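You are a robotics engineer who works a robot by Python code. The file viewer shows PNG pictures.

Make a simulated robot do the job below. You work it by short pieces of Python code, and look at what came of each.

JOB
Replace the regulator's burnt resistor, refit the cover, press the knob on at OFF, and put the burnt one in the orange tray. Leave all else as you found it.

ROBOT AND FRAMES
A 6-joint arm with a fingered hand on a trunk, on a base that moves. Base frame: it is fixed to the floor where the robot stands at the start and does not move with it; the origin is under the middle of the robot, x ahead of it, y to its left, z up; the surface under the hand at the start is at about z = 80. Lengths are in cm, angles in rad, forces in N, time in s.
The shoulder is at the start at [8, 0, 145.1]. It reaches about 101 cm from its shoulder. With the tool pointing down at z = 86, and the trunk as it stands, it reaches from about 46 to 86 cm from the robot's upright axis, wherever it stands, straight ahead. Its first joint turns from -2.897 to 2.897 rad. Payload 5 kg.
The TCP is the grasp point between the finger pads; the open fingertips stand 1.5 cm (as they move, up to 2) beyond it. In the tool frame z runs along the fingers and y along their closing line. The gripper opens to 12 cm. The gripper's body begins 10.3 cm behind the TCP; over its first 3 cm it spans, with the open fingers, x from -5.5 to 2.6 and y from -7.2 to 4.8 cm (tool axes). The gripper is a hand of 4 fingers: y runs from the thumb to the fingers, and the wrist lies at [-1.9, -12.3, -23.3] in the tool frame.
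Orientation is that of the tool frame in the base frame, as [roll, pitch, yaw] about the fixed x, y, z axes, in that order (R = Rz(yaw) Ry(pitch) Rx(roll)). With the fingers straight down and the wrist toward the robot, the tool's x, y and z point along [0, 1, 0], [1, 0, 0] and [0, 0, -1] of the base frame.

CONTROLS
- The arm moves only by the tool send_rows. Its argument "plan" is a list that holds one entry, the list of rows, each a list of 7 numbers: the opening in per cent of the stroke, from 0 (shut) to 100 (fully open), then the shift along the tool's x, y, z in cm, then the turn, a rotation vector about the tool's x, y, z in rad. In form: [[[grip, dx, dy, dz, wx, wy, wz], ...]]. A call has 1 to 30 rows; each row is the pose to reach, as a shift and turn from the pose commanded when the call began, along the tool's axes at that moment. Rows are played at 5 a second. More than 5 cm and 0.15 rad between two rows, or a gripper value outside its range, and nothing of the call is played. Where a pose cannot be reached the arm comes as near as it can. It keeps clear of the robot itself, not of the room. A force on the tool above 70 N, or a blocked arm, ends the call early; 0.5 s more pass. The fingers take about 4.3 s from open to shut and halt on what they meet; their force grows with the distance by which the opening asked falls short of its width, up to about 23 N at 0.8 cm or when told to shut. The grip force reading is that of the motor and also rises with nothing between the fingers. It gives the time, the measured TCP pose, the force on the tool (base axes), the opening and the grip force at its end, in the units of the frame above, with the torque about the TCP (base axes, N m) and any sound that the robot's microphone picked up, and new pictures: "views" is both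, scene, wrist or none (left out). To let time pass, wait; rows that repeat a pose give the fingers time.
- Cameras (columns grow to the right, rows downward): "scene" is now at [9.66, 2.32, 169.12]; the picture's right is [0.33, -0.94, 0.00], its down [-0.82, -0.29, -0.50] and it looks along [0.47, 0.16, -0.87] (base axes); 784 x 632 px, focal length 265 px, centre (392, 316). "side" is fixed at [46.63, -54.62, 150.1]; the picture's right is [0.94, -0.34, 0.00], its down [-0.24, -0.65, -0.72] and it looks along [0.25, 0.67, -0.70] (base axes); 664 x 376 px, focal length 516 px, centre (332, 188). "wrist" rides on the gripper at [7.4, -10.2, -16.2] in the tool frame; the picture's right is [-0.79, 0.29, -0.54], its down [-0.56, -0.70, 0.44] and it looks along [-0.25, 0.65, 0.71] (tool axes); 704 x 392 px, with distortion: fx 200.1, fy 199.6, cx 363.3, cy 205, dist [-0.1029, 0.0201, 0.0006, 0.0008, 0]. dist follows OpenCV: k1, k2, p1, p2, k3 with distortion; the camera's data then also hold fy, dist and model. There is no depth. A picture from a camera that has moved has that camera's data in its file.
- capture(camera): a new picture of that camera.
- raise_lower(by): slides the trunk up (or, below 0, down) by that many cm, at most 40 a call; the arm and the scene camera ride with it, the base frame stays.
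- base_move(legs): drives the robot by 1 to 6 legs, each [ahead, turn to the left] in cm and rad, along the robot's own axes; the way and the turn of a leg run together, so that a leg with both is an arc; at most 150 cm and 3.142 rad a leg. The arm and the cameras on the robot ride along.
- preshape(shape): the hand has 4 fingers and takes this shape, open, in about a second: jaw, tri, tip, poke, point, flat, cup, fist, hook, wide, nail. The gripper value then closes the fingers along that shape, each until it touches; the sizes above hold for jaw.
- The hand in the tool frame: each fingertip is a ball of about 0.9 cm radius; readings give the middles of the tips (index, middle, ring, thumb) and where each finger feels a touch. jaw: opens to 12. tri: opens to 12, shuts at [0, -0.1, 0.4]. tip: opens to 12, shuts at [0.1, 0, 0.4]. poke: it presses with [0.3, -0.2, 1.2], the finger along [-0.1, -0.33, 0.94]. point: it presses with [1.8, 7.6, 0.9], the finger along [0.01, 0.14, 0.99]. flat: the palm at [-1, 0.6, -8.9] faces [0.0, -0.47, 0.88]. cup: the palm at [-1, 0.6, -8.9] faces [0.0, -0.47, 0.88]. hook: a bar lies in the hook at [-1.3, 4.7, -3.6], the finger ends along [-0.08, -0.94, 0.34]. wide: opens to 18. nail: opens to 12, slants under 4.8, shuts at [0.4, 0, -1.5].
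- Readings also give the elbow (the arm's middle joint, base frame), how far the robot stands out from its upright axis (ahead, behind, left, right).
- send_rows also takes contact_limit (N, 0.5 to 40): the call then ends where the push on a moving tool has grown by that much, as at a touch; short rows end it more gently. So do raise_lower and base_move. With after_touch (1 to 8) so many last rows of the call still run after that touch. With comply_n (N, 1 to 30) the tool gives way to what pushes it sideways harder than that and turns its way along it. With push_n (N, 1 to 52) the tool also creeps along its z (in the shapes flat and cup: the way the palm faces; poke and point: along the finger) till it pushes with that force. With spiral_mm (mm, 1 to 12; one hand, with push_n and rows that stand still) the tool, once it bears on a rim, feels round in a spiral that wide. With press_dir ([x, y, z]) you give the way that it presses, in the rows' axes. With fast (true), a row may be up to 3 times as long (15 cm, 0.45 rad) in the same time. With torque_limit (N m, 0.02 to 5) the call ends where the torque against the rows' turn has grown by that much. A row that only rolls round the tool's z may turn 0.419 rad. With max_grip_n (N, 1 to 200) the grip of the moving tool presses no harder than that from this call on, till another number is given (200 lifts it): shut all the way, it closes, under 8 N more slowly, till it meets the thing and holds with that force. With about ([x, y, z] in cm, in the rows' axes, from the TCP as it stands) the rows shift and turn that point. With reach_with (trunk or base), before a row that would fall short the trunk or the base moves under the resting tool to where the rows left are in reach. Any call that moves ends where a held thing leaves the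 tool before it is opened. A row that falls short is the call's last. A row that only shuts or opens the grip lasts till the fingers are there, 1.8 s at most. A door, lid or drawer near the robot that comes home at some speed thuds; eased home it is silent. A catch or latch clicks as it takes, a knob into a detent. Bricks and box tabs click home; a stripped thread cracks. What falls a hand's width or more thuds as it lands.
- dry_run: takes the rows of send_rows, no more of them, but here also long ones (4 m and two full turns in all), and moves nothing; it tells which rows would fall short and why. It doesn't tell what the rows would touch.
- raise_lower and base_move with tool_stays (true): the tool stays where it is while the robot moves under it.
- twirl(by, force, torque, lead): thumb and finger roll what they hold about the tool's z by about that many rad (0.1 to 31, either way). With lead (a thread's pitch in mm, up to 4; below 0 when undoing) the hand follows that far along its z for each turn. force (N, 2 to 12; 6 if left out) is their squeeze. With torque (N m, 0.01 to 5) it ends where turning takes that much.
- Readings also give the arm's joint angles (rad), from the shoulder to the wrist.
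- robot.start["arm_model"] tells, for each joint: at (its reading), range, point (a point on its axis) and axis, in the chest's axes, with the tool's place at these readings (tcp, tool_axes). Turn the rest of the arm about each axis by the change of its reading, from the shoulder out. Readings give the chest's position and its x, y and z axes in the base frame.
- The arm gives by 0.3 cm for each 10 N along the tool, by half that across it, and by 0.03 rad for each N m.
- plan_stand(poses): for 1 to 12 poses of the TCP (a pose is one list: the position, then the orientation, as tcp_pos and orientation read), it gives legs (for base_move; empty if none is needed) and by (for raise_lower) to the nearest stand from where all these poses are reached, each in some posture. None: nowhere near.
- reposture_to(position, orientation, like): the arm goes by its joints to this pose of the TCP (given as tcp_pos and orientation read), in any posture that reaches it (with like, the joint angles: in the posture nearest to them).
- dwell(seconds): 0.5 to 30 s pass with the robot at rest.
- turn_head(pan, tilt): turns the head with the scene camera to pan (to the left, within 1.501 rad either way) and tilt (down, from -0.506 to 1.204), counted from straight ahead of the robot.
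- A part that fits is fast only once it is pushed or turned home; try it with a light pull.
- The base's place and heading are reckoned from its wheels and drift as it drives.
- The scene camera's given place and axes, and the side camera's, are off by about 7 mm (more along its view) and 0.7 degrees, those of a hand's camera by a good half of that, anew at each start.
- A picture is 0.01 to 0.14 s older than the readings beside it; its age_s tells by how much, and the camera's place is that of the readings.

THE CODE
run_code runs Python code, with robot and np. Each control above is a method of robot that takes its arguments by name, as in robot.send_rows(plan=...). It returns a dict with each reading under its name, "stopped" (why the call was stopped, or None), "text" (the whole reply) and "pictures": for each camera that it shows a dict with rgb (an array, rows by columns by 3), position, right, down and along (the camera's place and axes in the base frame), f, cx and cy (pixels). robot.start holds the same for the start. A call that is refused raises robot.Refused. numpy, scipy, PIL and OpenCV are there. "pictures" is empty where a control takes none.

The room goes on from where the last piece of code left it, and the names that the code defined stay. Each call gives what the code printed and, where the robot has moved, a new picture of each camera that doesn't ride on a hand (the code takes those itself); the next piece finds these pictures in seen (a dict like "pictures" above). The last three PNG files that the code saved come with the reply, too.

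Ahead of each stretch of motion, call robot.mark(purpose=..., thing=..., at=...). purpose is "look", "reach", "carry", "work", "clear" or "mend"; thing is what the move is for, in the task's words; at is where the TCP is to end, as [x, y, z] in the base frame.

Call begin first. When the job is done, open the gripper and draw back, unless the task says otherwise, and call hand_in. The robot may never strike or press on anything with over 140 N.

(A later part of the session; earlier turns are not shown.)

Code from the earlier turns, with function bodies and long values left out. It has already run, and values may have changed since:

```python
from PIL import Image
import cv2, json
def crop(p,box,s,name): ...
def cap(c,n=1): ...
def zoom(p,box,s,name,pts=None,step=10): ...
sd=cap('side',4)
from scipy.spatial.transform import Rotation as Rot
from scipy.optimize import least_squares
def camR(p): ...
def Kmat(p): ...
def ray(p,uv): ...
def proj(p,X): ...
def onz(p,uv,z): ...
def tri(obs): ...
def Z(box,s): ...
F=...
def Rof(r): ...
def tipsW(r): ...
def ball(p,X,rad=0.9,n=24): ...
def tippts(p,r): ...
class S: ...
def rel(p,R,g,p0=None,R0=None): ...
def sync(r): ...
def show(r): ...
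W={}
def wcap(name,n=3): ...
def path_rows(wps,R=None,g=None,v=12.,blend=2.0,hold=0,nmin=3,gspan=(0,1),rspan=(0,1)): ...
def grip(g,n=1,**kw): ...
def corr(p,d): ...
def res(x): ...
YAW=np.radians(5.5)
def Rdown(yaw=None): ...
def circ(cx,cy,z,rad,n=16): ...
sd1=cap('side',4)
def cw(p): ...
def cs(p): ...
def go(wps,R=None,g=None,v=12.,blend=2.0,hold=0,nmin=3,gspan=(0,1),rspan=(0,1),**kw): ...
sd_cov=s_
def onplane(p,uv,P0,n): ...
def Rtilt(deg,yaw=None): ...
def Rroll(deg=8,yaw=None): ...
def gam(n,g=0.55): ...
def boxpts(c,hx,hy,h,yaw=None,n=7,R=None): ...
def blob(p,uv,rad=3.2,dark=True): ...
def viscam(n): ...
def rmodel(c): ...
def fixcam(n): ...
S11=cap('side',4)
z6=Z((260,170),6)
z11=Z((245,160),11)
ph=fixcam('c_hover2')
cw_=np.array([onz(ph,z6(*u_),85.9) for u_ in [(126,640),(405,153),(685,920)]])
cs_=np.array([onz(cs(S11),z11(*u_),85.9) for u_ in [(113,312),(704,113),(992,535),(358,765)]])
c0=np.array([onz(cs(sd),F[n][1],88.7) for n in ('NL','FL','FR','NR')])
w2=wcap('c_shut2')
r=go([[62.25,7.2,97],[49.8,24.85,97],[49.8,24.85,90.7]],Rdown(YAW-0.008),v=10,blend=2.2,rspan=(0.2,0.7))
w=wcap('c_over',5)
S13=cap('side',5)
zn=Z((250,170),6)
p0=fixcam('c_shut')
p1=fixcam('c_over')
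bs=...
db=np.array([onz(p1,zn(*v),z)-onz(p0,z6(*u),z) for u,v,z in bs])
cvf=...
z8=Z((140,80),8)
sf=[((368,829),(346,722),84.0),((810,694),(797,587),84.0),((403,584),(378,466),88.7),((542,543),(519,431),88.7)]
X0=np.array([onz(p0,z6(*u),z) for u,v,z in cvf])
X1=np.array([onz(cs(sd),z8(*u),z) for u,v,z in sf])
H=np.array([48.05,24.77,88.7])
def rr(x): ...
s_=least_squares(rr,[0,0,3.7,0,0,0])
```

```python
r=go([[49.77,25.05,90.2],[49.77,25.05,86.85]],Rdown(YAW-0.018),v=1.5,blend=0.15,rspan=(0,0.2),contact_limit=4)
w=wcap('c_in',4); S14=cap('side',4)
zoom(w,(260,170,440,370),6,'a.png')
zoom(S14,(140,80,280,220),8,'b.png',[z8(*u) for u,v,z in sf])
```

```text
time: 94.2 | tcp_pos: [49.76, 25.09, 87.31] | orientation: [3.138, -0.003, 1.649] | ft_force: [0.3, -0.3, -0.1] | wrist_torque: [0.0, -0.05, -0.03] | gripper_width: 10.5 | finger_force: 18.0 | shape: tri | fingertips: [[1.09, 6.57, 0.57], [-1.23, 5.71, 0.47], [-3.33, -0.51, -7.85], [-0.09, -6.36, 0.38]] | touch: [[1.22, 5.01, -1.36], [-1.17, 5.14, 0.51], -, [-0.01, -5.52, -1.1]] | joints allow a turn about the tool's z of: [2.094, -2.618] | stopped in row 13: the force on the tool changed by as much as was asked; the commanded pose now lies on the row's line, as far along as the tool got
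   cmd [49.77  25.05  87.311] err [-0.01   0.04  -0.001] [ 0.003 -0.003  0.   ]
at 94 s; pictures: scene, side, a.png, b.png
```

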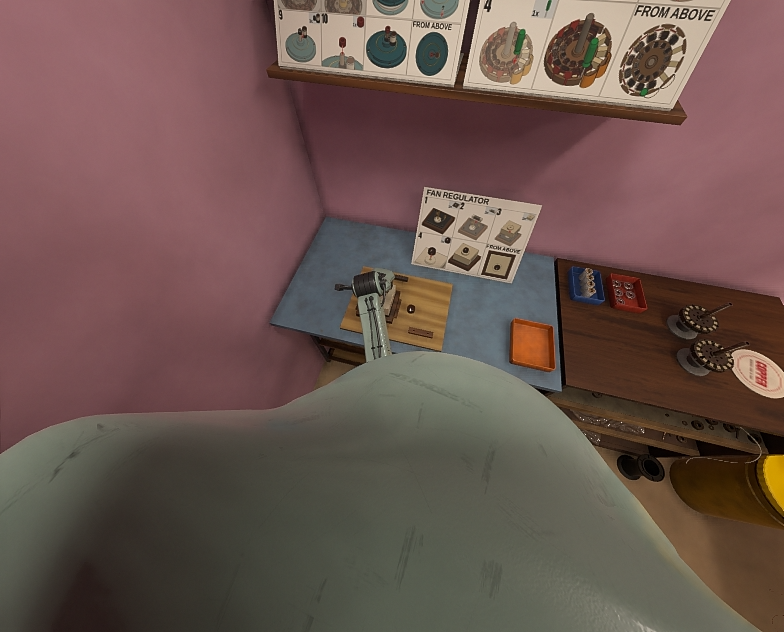

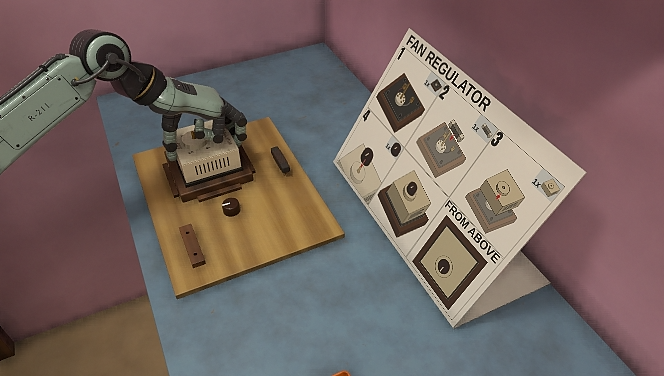

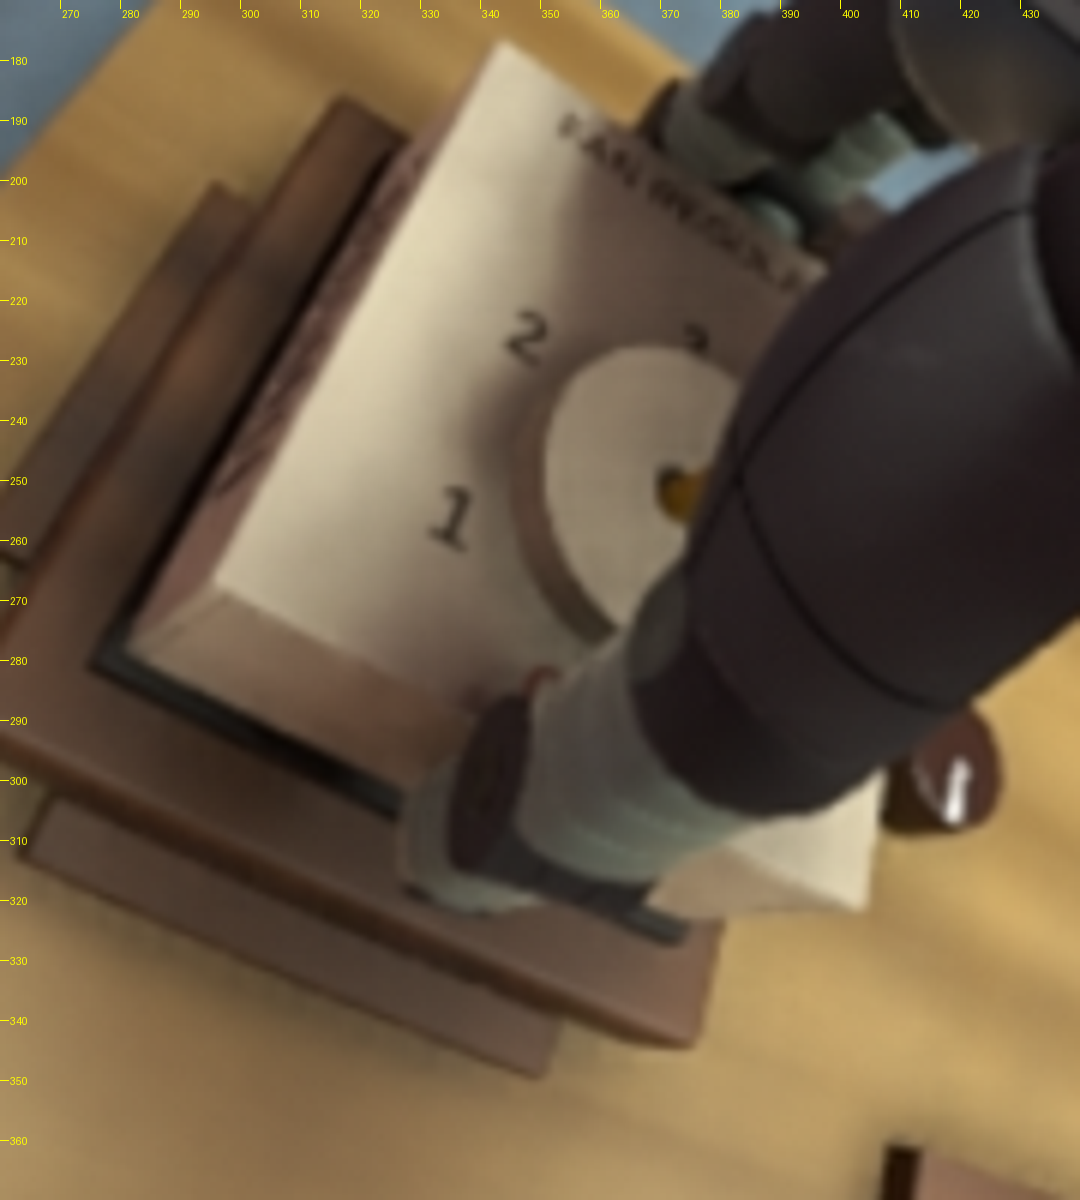

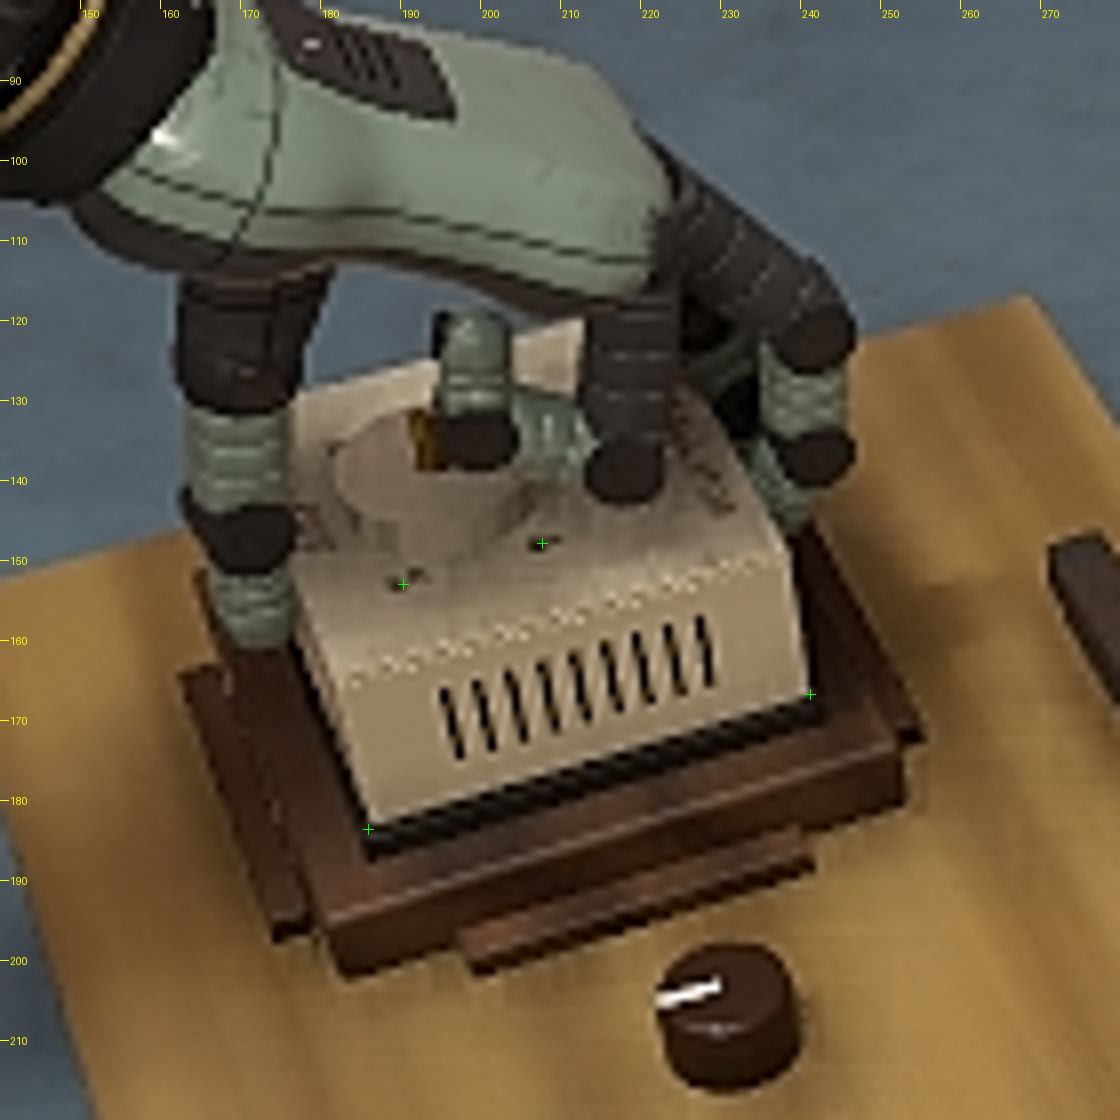

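```python
robot.mark(purpose='work',thing='cover',at=[49.76,25.05,87.15])
r=go([[49.76,25.03,86.75]],v=0.7,contact_limit=12)
S14=cap('side',4)
zoom(S14,(165,130,260,205),12,'b.png',[z8(*u) for u,v,z in sf])
zoom(sd_cov,(165,130,260,205),12,'c.png',[z8(*u) for u,v,z in sf])
```

```text
time: 95.4 | tcp_pos: [49.74, 25.24, 87.27] | orientation: [3.133, -0.005, 1.647] | ft_force: [0.1, -1.3, 9.1] | wrist_torque: [0.07, -0.12, 0.0] | gripper_width: 10.51 | finger_force: 17.6 | shape: tri | fingertips: [[1.09, 6.57, 0.57], [-1.23, 5.71, 0.47], [-3.33, -0.51, -7.85], [-0.14, -6.35, 0.32]] | touch: [[1.11, 4.98, -1.46], [-1.24, 5.02, 0.5], -, [0.01, -5.57, -1.2]] | joints allow a turn about the tool's z of: [2.094, -2.618]
   cmd [49.76 25.03 86.75] err [-0.02  0.21  0.52] [ 0.006 -0.008 -0.002]
at 95 s; pictures: scene, side, b.png, c.png
```

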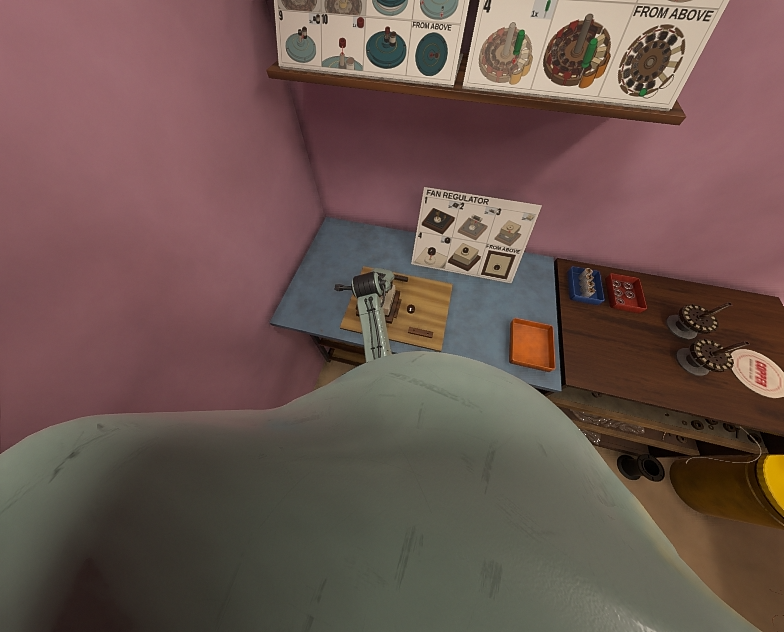

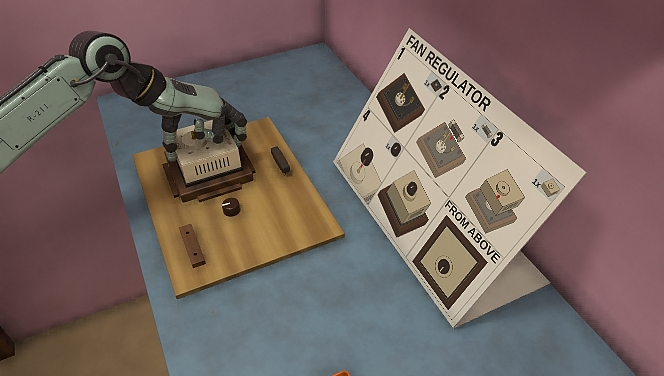

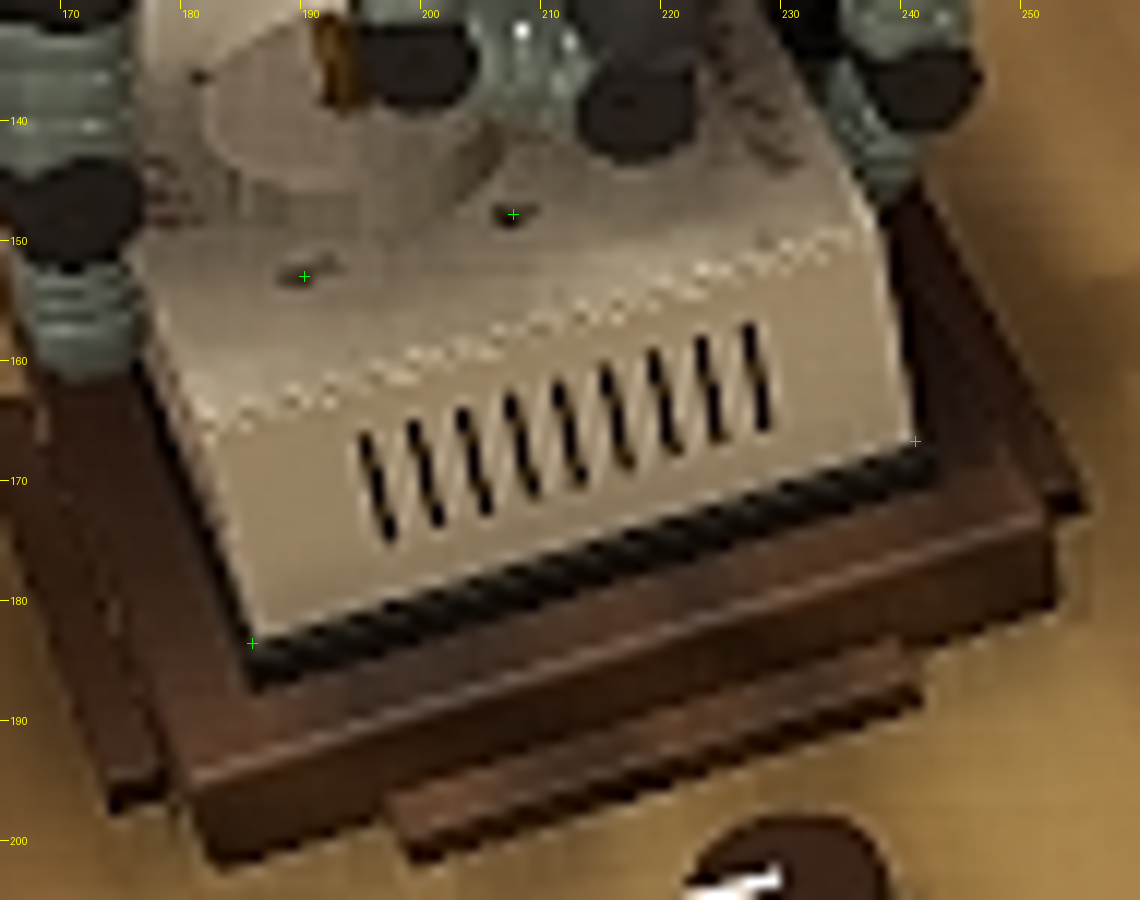

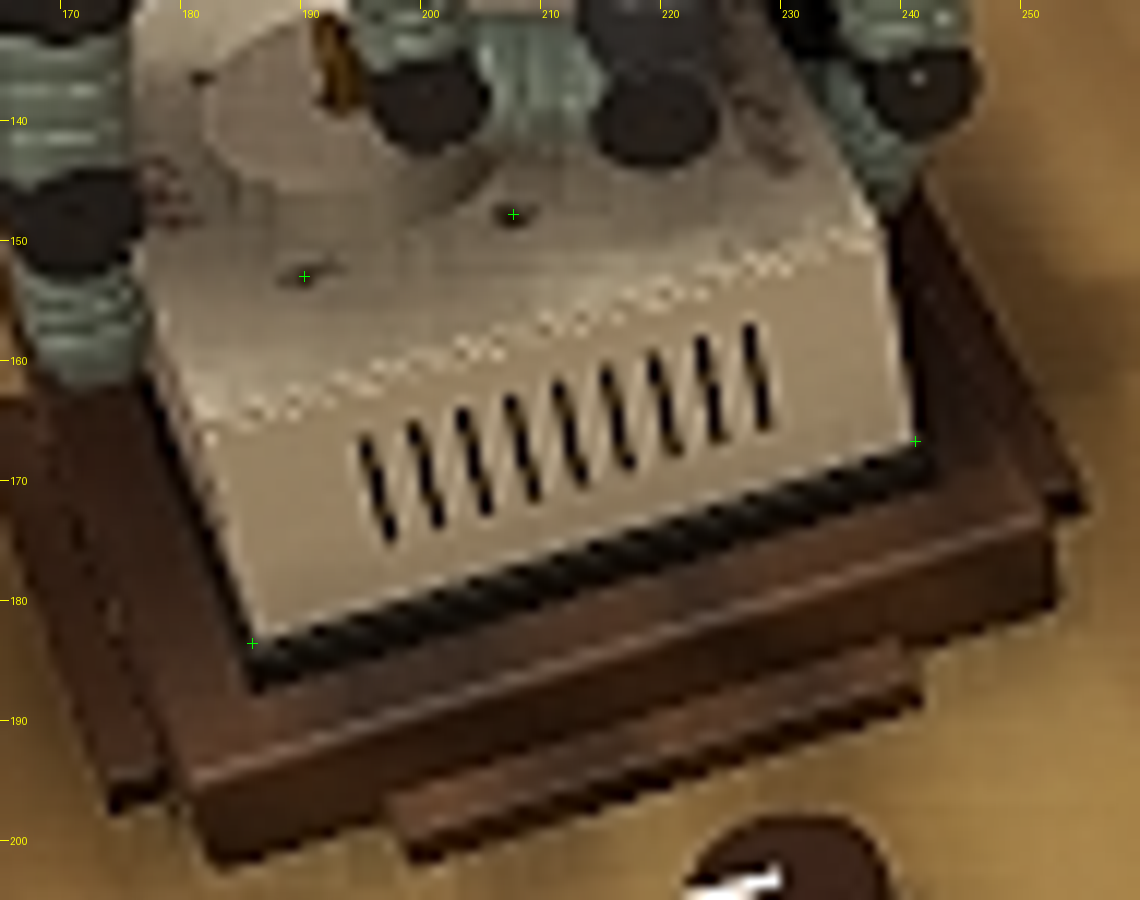

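```python
robot.mark(purpose='clear',thing='cover',at=[49.72,25.05,92.5])
r=go([[49.72,25.05,87.25]],g=12,nmin=5,gspan=(0,0.3))
robot.mark(purpose='reach',thing='knob',at=[51.05,12.45,82.7])
r=go([[49.7,25.05,93],[51.05,12.35,93],[51.05,12.35,85.6]],Rdown(),g=4.3,v=6,blend=2.5,gspan=(0.45,0.7),rspan=(0.25,0.7))
w=wcap('k_hover2',4); S15=cap('side',4)
p=fixcam('k_hover2')
zoom(w,(300,200,410,310),9,'a.png',proj(p,np.vstack([circ(51.03,12.52,83.1,1.48),circ(51.03,12.52,81.2,1.5)])))
zoom(S15,(165,115,260,225),10,'b.png')
```

```text
time: 97.8 | tcp_pos: [49.7, 25.2, 87.26] | orientation: [-3.14, -0.003, 1.65] | ft_force: [1.1, -1.2, -0.4] | wrist_torque: [0.01, -0.01, 0.02] | gripper_width: 11.38 | finger_force: 0.1 | shape: tri | fingertips: [[1.1, 6.8, 0.37], [-1.14, 7.03, 0.45], [-3.3, -0.88, -6.79], [0.1, -7.15, 0.23]] | joints allow a turn about the tool's z of: [2.269, -2.618]
   cmd [49.72 25.05 87.25] err [-0.02  0.15  0.01] [0.003 0.002 0.001]
time: 102.4 | tcp_pos: [50.98, 12.42, 85.58] | orientation: [-3.141, -0.001, 1.667] | ft_force: [1.0, 0.6, -0.5] | wrist_torque: [0.03, -0.02, 0.03] | gripper_width: 4.4 | finger_force: 0.1 | shape: tri | fingertips: [[1.09, 2.99, 0.32], [-1.07, 2.98, 0.52], [-3.19, -0.82, -6.62], [-0.01, -3.17, 0.28]] | joints allow a turn about the tool's z of: [2.094, -3.142]
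   cmd [51.05 12.35 85.6 ] err [-0.07  0.07 -0.02] [0.001 0.001 0.   ]
at 102 s; pictures: scene, side, a.png, b.png
```

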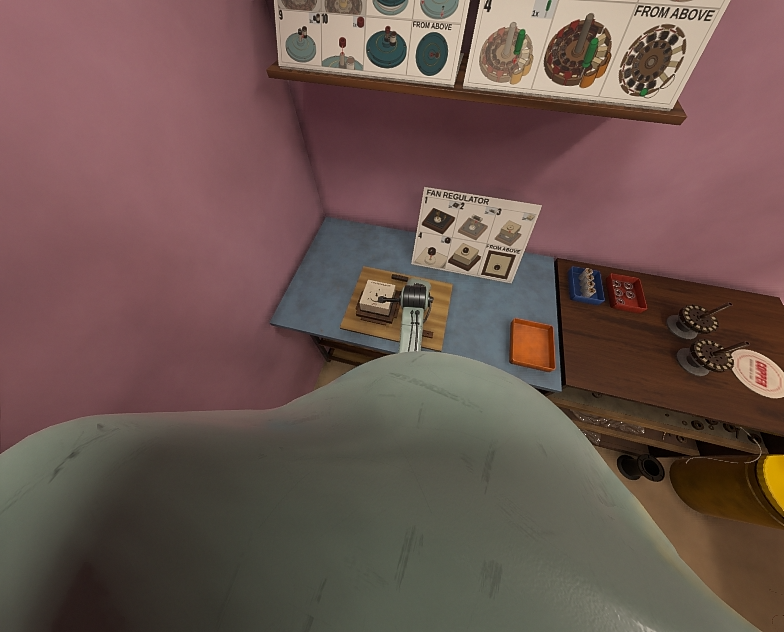

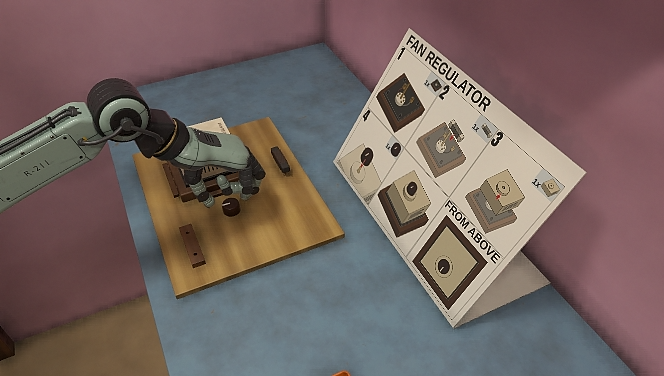

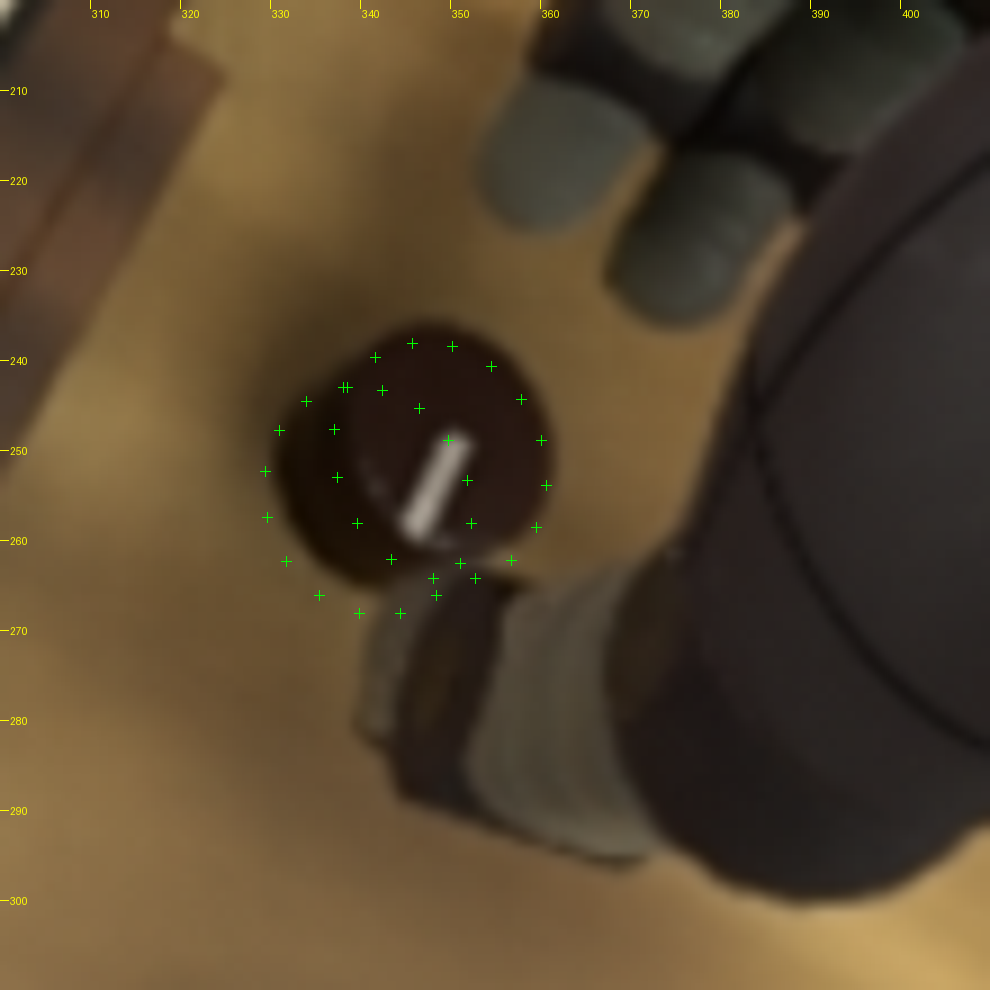

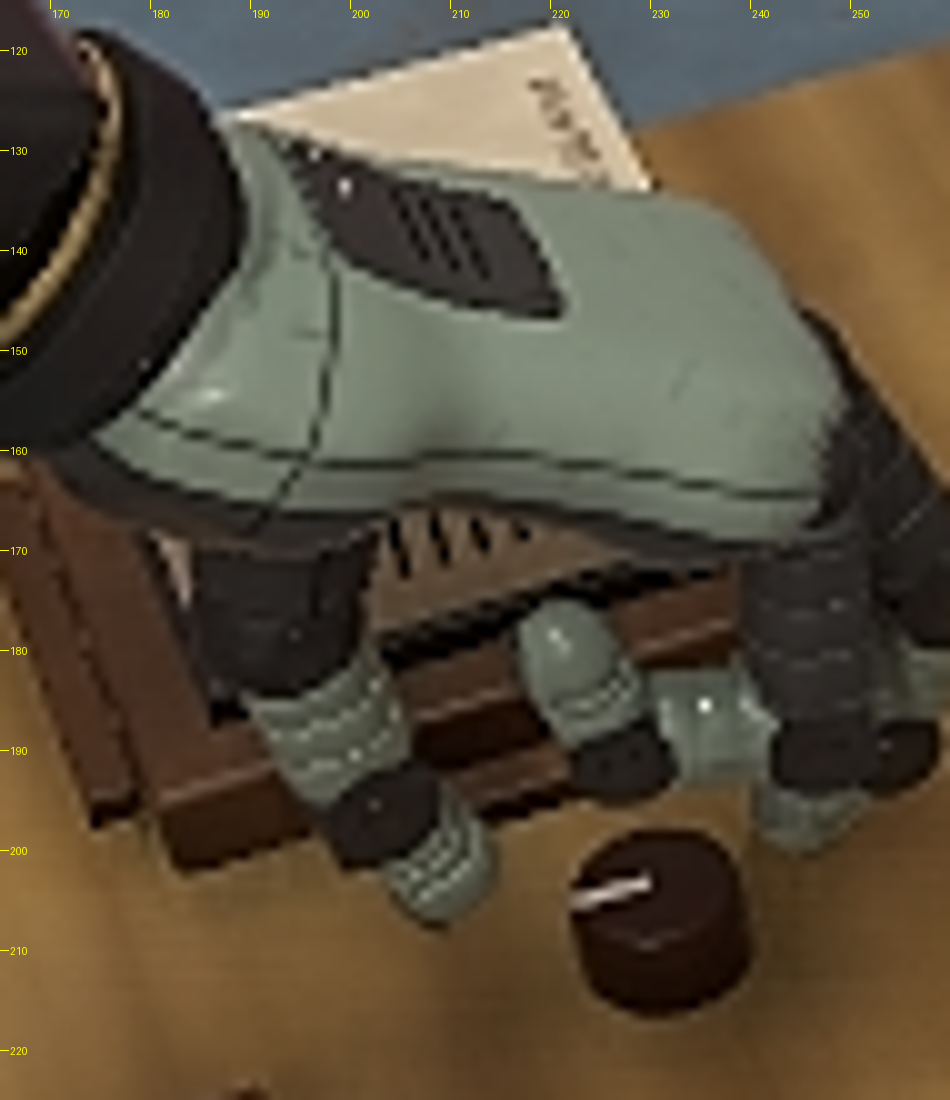

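```python
r=go([[51.24,12.38,82.72]],g=4.0,v=3,contact_limit=3)
w=wcap('k_open2')
r=grip(0,n=2,max_grip_n=18)
w2=wcap('k_shut2',4)
ims=[]
for n in ['k_open2','k_shut2','k_shut']:
    zoom(W[n],(332,215,382,280),12,'a.png'); gam('a.png',.6); ims.append(np.array(Image.open('a.png')))
Image.fromarray(np.hstack(ims)).save('a.png')
```

```text
time: 104.5 | tcp_pos: [51.3, 12.57, 82.71] | orientation: [-3.141, -0.001, 1.667] | ft_force: [0.1, -0.2, 0.8] | wrist_torque: [0.03, 0.03, -0.02] | gripper_width: 4.13 | finger_force: 0.0 | shape: tri | fingertips: [[1.1, 2.97, 0.47], [-1.1, 2.89, 0.42], [-3.27, -0.85, -6.46], [-0.01, -3.01, 0.27]] | touch: [-, -, -, [0.46, -3.37, 1.51]] | joints allow a turn about the tool's z of: [2.443, -2.443] | stopped in row 5: the force on the tool changed by as much as was asked; the commanded pose now lies on the row's line, as far along as the tool got
   cmd [51.24 12.38 82.72] err [ 0.06  0.19 -0.01] [0.001 0.001 0.   ]
time: 106.4 | tcp_pos: [51.29, 12.56, 82.71] | orientation: [3.14, -0.001, 1.667] | ft_force: [0.2, -0.1, 1.2] | mean force: [-0.28, 0.16, 0.93] | wrist_torque: [-0.02, 0.05, 0.02] | gripper_width: 2.29 | finger_force: 18.2 | shape: tri | fingertips: [[1.24, 2.1, 0.47], [-1.14, 2.07, 0.4], [-3.25, -0.71, -7.37], [0.14, -2.09, 0.29]] | touch: [[0.85, 1.48, 0.39], [-0.84, 1.52, 0.37], -, [0.22, -1.48, 0.4]] | joints allow a turn about the tool's z of: [2.443, -2.443]
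   tips [[53.26, 14.0, 82.24], [53.46, 11.62, 82.31], [50.88, 9.25, 90.08], [49.2, 12.5, 82.42]]
at 106 s; pictures: scene, side, a.png
```

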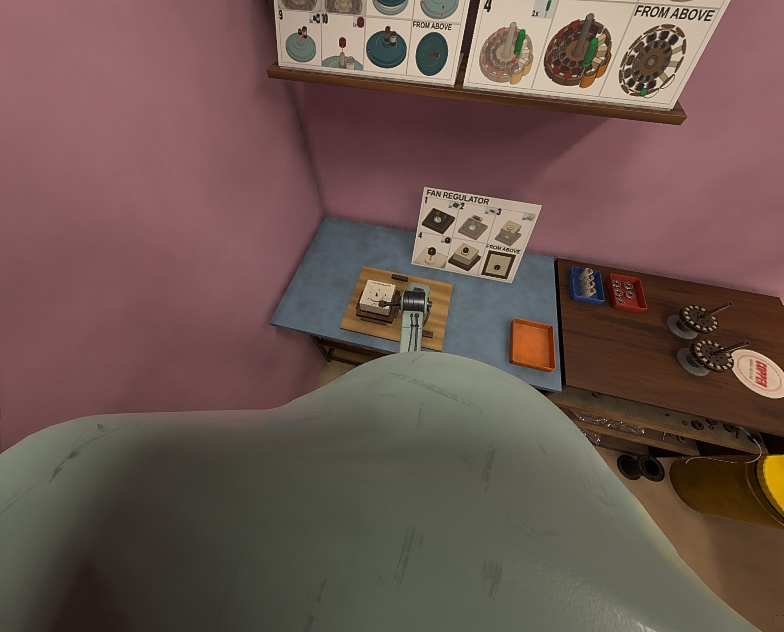

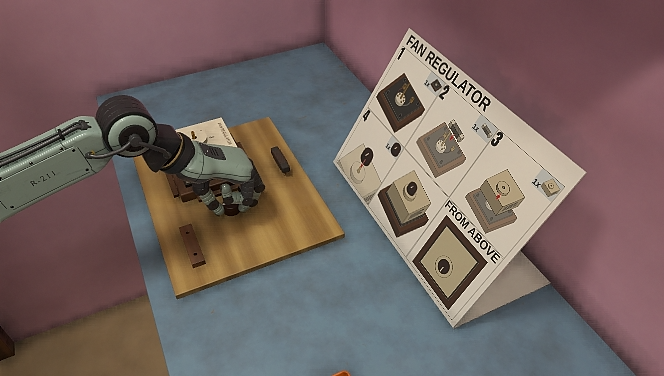

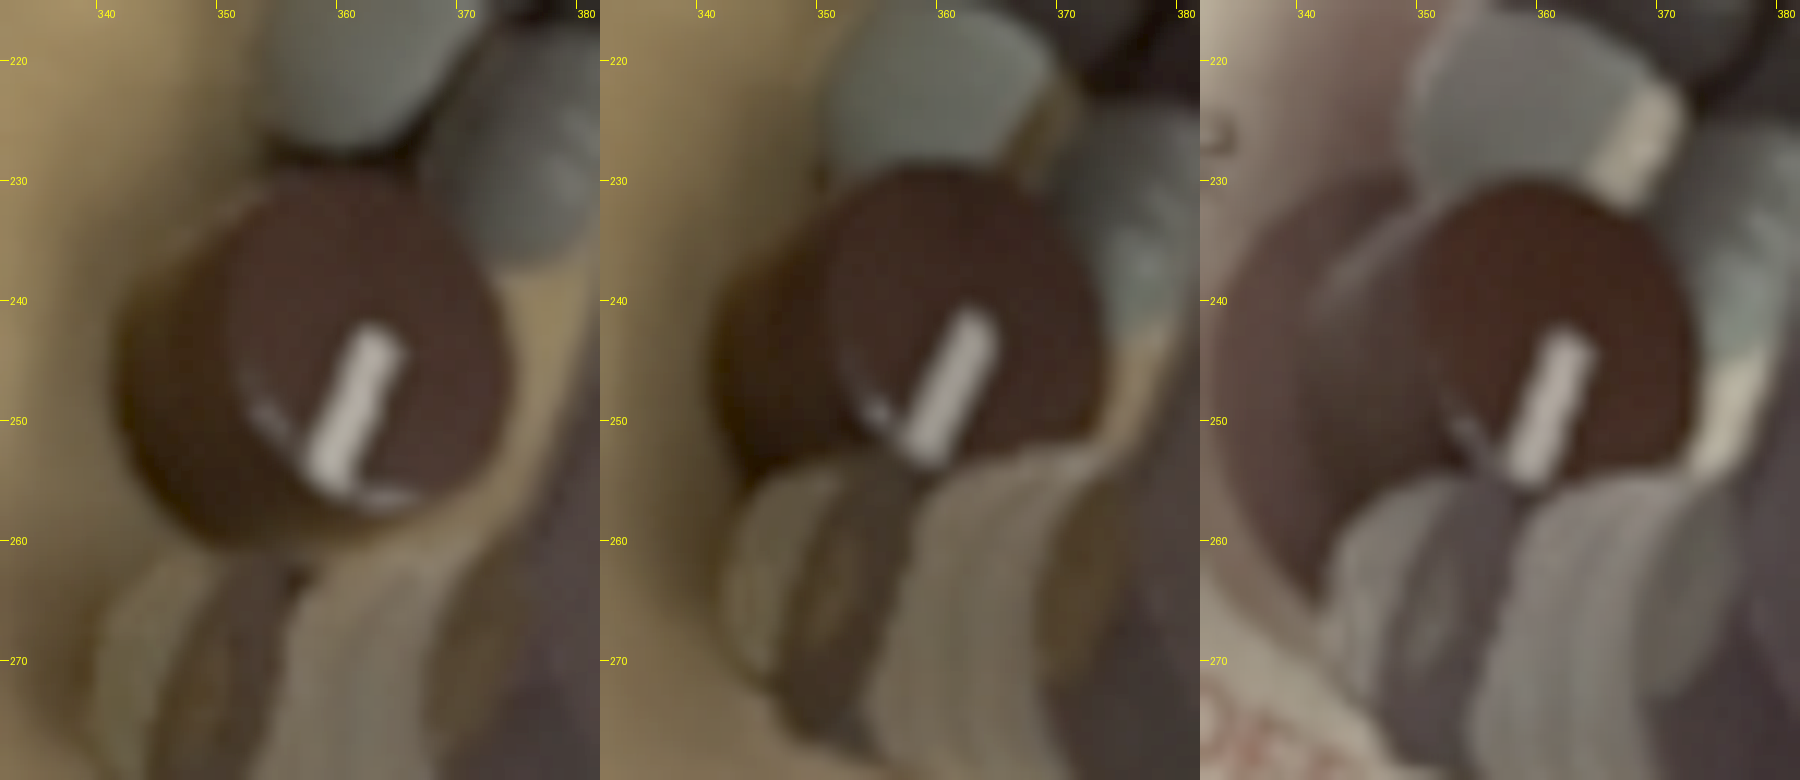

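```python
def pointer(n,dz=0.45,guess=(361,248),thr=.55):
    p=fixcam(n); r=W[n]['r']; s=8; x0,y0=int(guess[0])-9,int(guess[1])-11
    g=cv2.resize(p['rgb'][y0:y0+22,x0:x0+18,1].astype(np.float32),None,fx=s,fy=s,interpolation=cv2.INTER_CUBIC)
    c=g[8*s:14*s,6*s:12*s]; j=np.unravel_index(c.argmax(),c.shape); j=(j[0]+8*s,j[1]+6*s); t=g.min()+thr*(c.max()-g.min())
    lab=cv2.connectedComponents((g>t).astype(np.uint8))[1]; yy,xx=np.nonzero(lab==lab[j]); wv=(g[yy,xx]-t)[::5]
    X=np.array([onz(p,(x0+(x+.5)/s,y0+(y+.5)/s),r['tcp_pos'][2]+dz) for x,y in zip(xx[::5],yy[::5])])[:,:2]
    mu=np.average(X,0,wv); ev,U=np.linalg.eigh(np.cov(X.T,aweights=wv)); d=U[:,1]*np.sign(U[0,1])
    return np.degrees(np.arctan2(d[1],d[0])).round(2),mu-r['tcp_pos'][:2],np.sqrt(ev)
for n in ['k_open','k_shut','k_up','k_down','k_rel','k_open2','k_shut2']: print(n,pointer(n))
dy=np.radians(np.mean([pointer(n)[0] for n in ('k_shut','k_up','k_open')])-pointer('k_shut2')[0]); print(dy); assert abs(dy)<0.15
robot.mark(purpose='carry',thing='knob',at=[47.88,24.7,91.55])
r=go([[51.24,12.38,95.2],[47.92,24.65,95.2],[47.92,24.65,93.7]],Rdown(YAW+dy),v=10,blend=3,rspan=(.15,.8))
w=wcap('k_over',5); S16=cap('side',5); print(pointer('k_over'))
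zoom(w,(290,200,410,310),9,'a.png')
zoom(S16,(165,100,225,160),14,'b.png')
```

```text
k_open (np.float64(4.66), array([-0.809,  0.084]), array([0.071, 0.371]))
k_shut (np.float64(4.91), array([-0.758,  0.053]), array([0.072, 0.329]))
k_up (np.float64(3.11), array([-0.719,  0.074]), array([0.072, 0.332]))
k_down (np.float64(4.18), array([-0.692,  0.05 ]), array([0.073, 0.331]))
k_rel (np.float64(4.62), array([-0.792,  0.063]), array([0.073, 0.366]))
k_open2 (np.float64(2.99), array([-0.723,  0.037]), array([0.075, 0.367]))
k_shut2 (np.float64(-0.5), array([-0.607,  0.135]), array([0.073, 0.341]))
0.08249589597759864
time: 109.4 | tcp_pos: [47.96, 24.84, 93.92] | orientation: [-3.138, -0.002, 1.745] | ft_force: [0.1, -0.2, -0.4] | wrist_torque: [-0.01, -0.02, -0.03] | gripper_width: 2.29 | finger_force: 17.8 | shape: tri | fingertips: [[1.24, 2.1, 0.47], [-1.14, 2.07, 0.4], [-3.36, -0.5, -7.76], [0.01, -2.14, 0.31]] | touch: [[0.97, 1.42, 0.46], [-0.82, 1.53, 0.49], -, [0.12, -1.4, 0.24]] | joints allow a turn about the tool's z of: [1.222, -2.094]
   cmd [47.92 24.65 93.7 ] err [0.04 0.19 0.22] [ 0.001  0.004 -0.004]
(np.float64(6.59), array([-0.51 ,  0.064]), array([0.07 , 0.338]))
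at 109 s; pictures: scene, side, a.png, b.png
```

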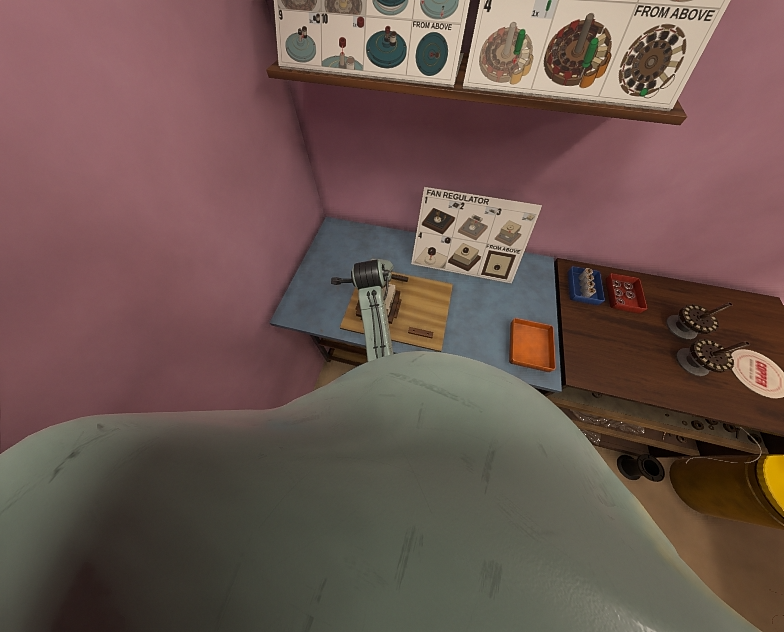

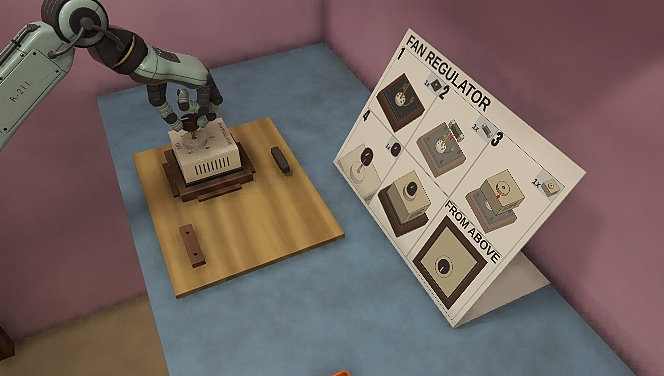

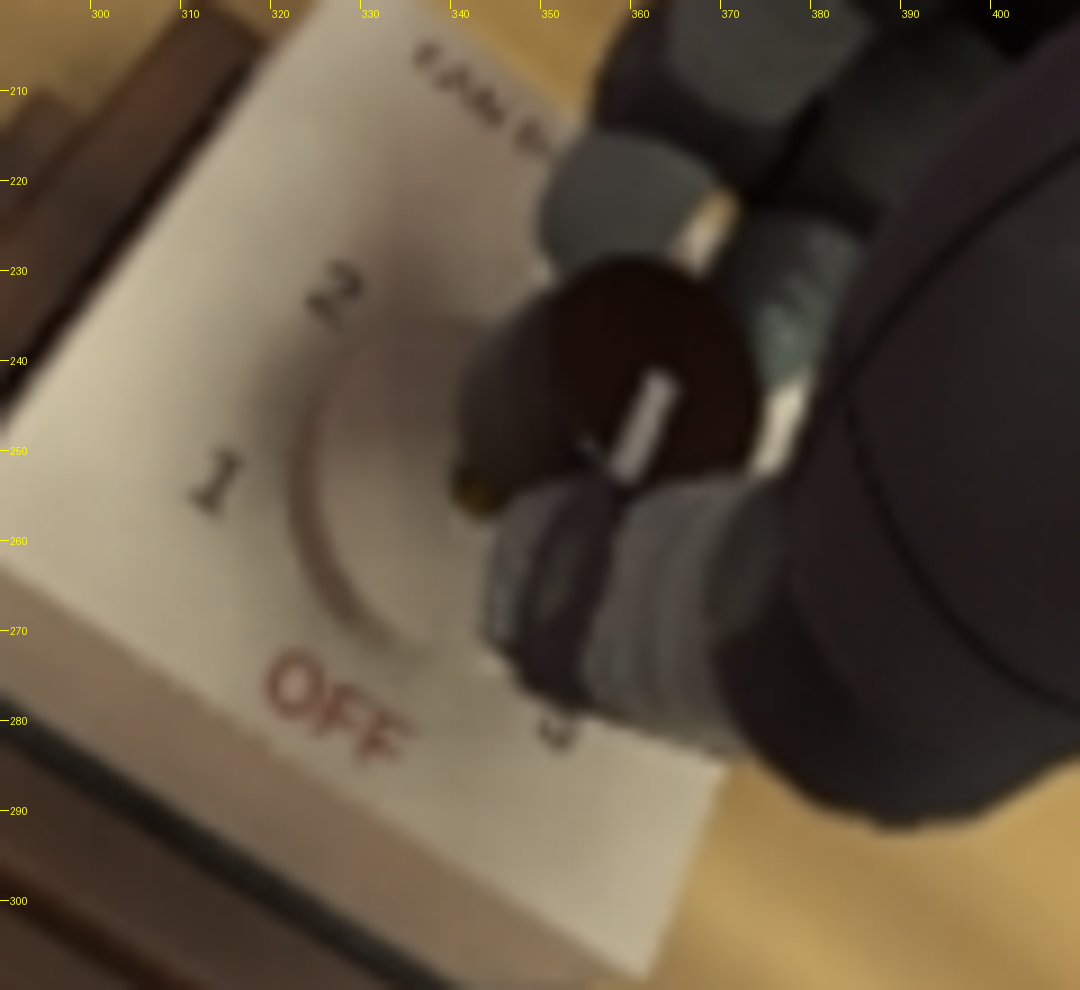

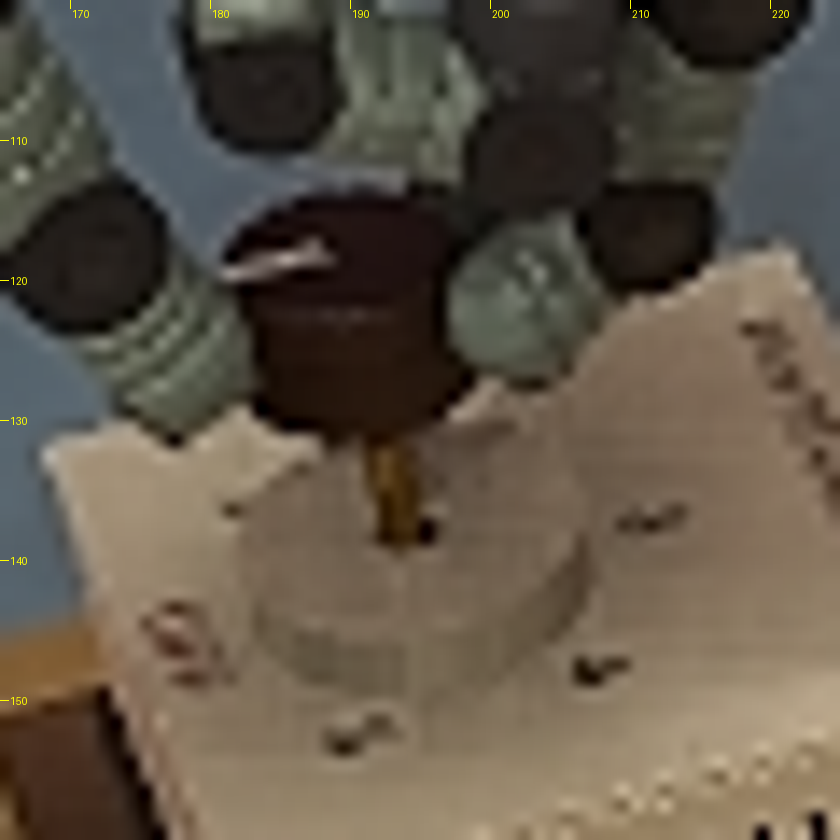

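```python
def rect(p,c,z,half=2.0,res_=0.05):
    t=np.arange(-half,half,res_); X,Y=np.meshgrid(c[0]+t,c[1]+t); uv=proj(p,np.c_[X.ravel(),Y.ravel(),np.full(X.size,z)]).astype(np.float32)-.5
    return cv2.remap(p['rgb'].astype(np.float32),uv[:,0].reshape(X.shape),uv[:,1].reshape(X.shape),cv2.INTER_CUBIC)
def shift(pa,pb,c,z,half=1.6):
    def gr(im):
        g=cv2.GaussianBlur(np.log(np.clip(im,1,None)+8),(0,0),1.5); return np.dstack([cv2.Sobel(g[...,1],5,1,0),cv2.Sobel(g[...,1],5,0,1)]).astype(np.float32)
    A=gr(rect(pa,c,z,half)); B_=gr(rect(pb,c,z,half)); m=10
    R_=cv2.matchTemplate(B_,A[m:-m,m:-m],cv2.TM_CCORR_NORMED); j=np.unravel_index(R_.argmax(),R_.shape)
    return np.array([(j[1]-m)*.05,(j[0]-m)*.05,R_.max()])
pa=fixcam('k_shut'); pb=fixcam('k_over')
for c_,z in [((43.3,17.4),83.1),((42.0,31.1),83.1),((55.7,32.4),83.2),((41.1,28.8),82),((42.1,19.3),82)]: print(c_,shift(pa,pb,c_,z))
print(onz(cs(sd1),(187.6,129.7),92.0), [onz(cs(S16),(184.7,118.7),92.0+d) for d in (2.2,2.36)])
for n in ['hk','back']:
    p=fixcam(n); print(n,pointer(n,92.0-W[n]['r']['tcp_pos'][2],proj(p,[47.3,24.72,92])[0]))
```

```text
(43.3, 17.4) [0.1  0.05 0.97]
(42.0, 31.1) [0.15  0.05  0.974]
(55.7, 32.4) [0.2   0.05  0.984]
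(41.1, 28.8) [0.15  0.    0.974]
(42.1, 19.3) [0.15  0.    0.977]
[47.358 24.654 92.   ] [array([47.329, 25.06 , 94.2  ]), array([47.326, 24.832, 94.36 ])]
hk (np.float64(5.0), array([-0.813, -0.012]), array([0.074, 0.368]))
back (np.float64(5.66), array([-1.593, 10.238]), array([0.074, 0.36 ]))
at 109 s; pictures: none, as the robot has not moved
```

```python
robot.mark(purpose='work',thing='knob',at=[47.92,24.68,91.55])
r=go([[47.93,24.49,93.2],[47.93,24.49,91.45]],v=0.9,blend=0.15,contact_limit=4)
w=wcap('k_in',4); S17=cap('side',4); print(pointer('k_in'))
pb=fixcam('k_in')
for c_,z in [((43.3,17.4),83.1),((42.0,31.1),83.1),((55.7,32.4),83.2),((41.1,28.8),82)]: print(c_,shift(pa,pb,c_,z))
zoom(w,(290,200,410,310),9,'a.png')
zoom(S17,(165,100,225,160),14,'b.png',[(187.6,129.7)])
```

```text
time: 112.8 | tcp_pos: [47.96, 24.75, 91.59] | orientation: [-3.138, -0.002, 1.745] | ft_force: [0.9, 0.6, 1.2] | wrist_torque: [0.0, 0.01, 0.01] | gripper_width: 2.42 | finger_force: 17.9 | shape: tri | fingertips: [[1.08, 2.13, 0.47], [-1.06, 1.88, 0.37], [-3.36, -0.5, -7.76], [0.12, -2.27, 0.36]] | touch: [[0.94, 1.49, 0.22], [-0.77, 1.29, 0.38], -, [0.12, -1.5, 0.32]] | joints allow a turn about the tool's z of: [1.396, -2.269] | stopped in row 13: the force on the tool changed by as much as was asked; the commanded pose now lies on the row's line, as far along as the tool got
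   cmd [47.93  24.49  91.588] err [0.03  0.26  0.002] [ 0.001  0.004 -0.004]
(np.float64(6.21), array([-0.552,  0.11 ]), array([0.069, 0.352]))
(43.3, 17.4) [0.05  0.2   0.973]
(42.0, 31.1) [0.05  0.2   0.976]
(55.7, 32.4) [0.05  0.25  0.975]
(41.1, 28.8) [0.05  0.2   0.968]
at 113 s; pictures: scene, side, a.png, b.png
```

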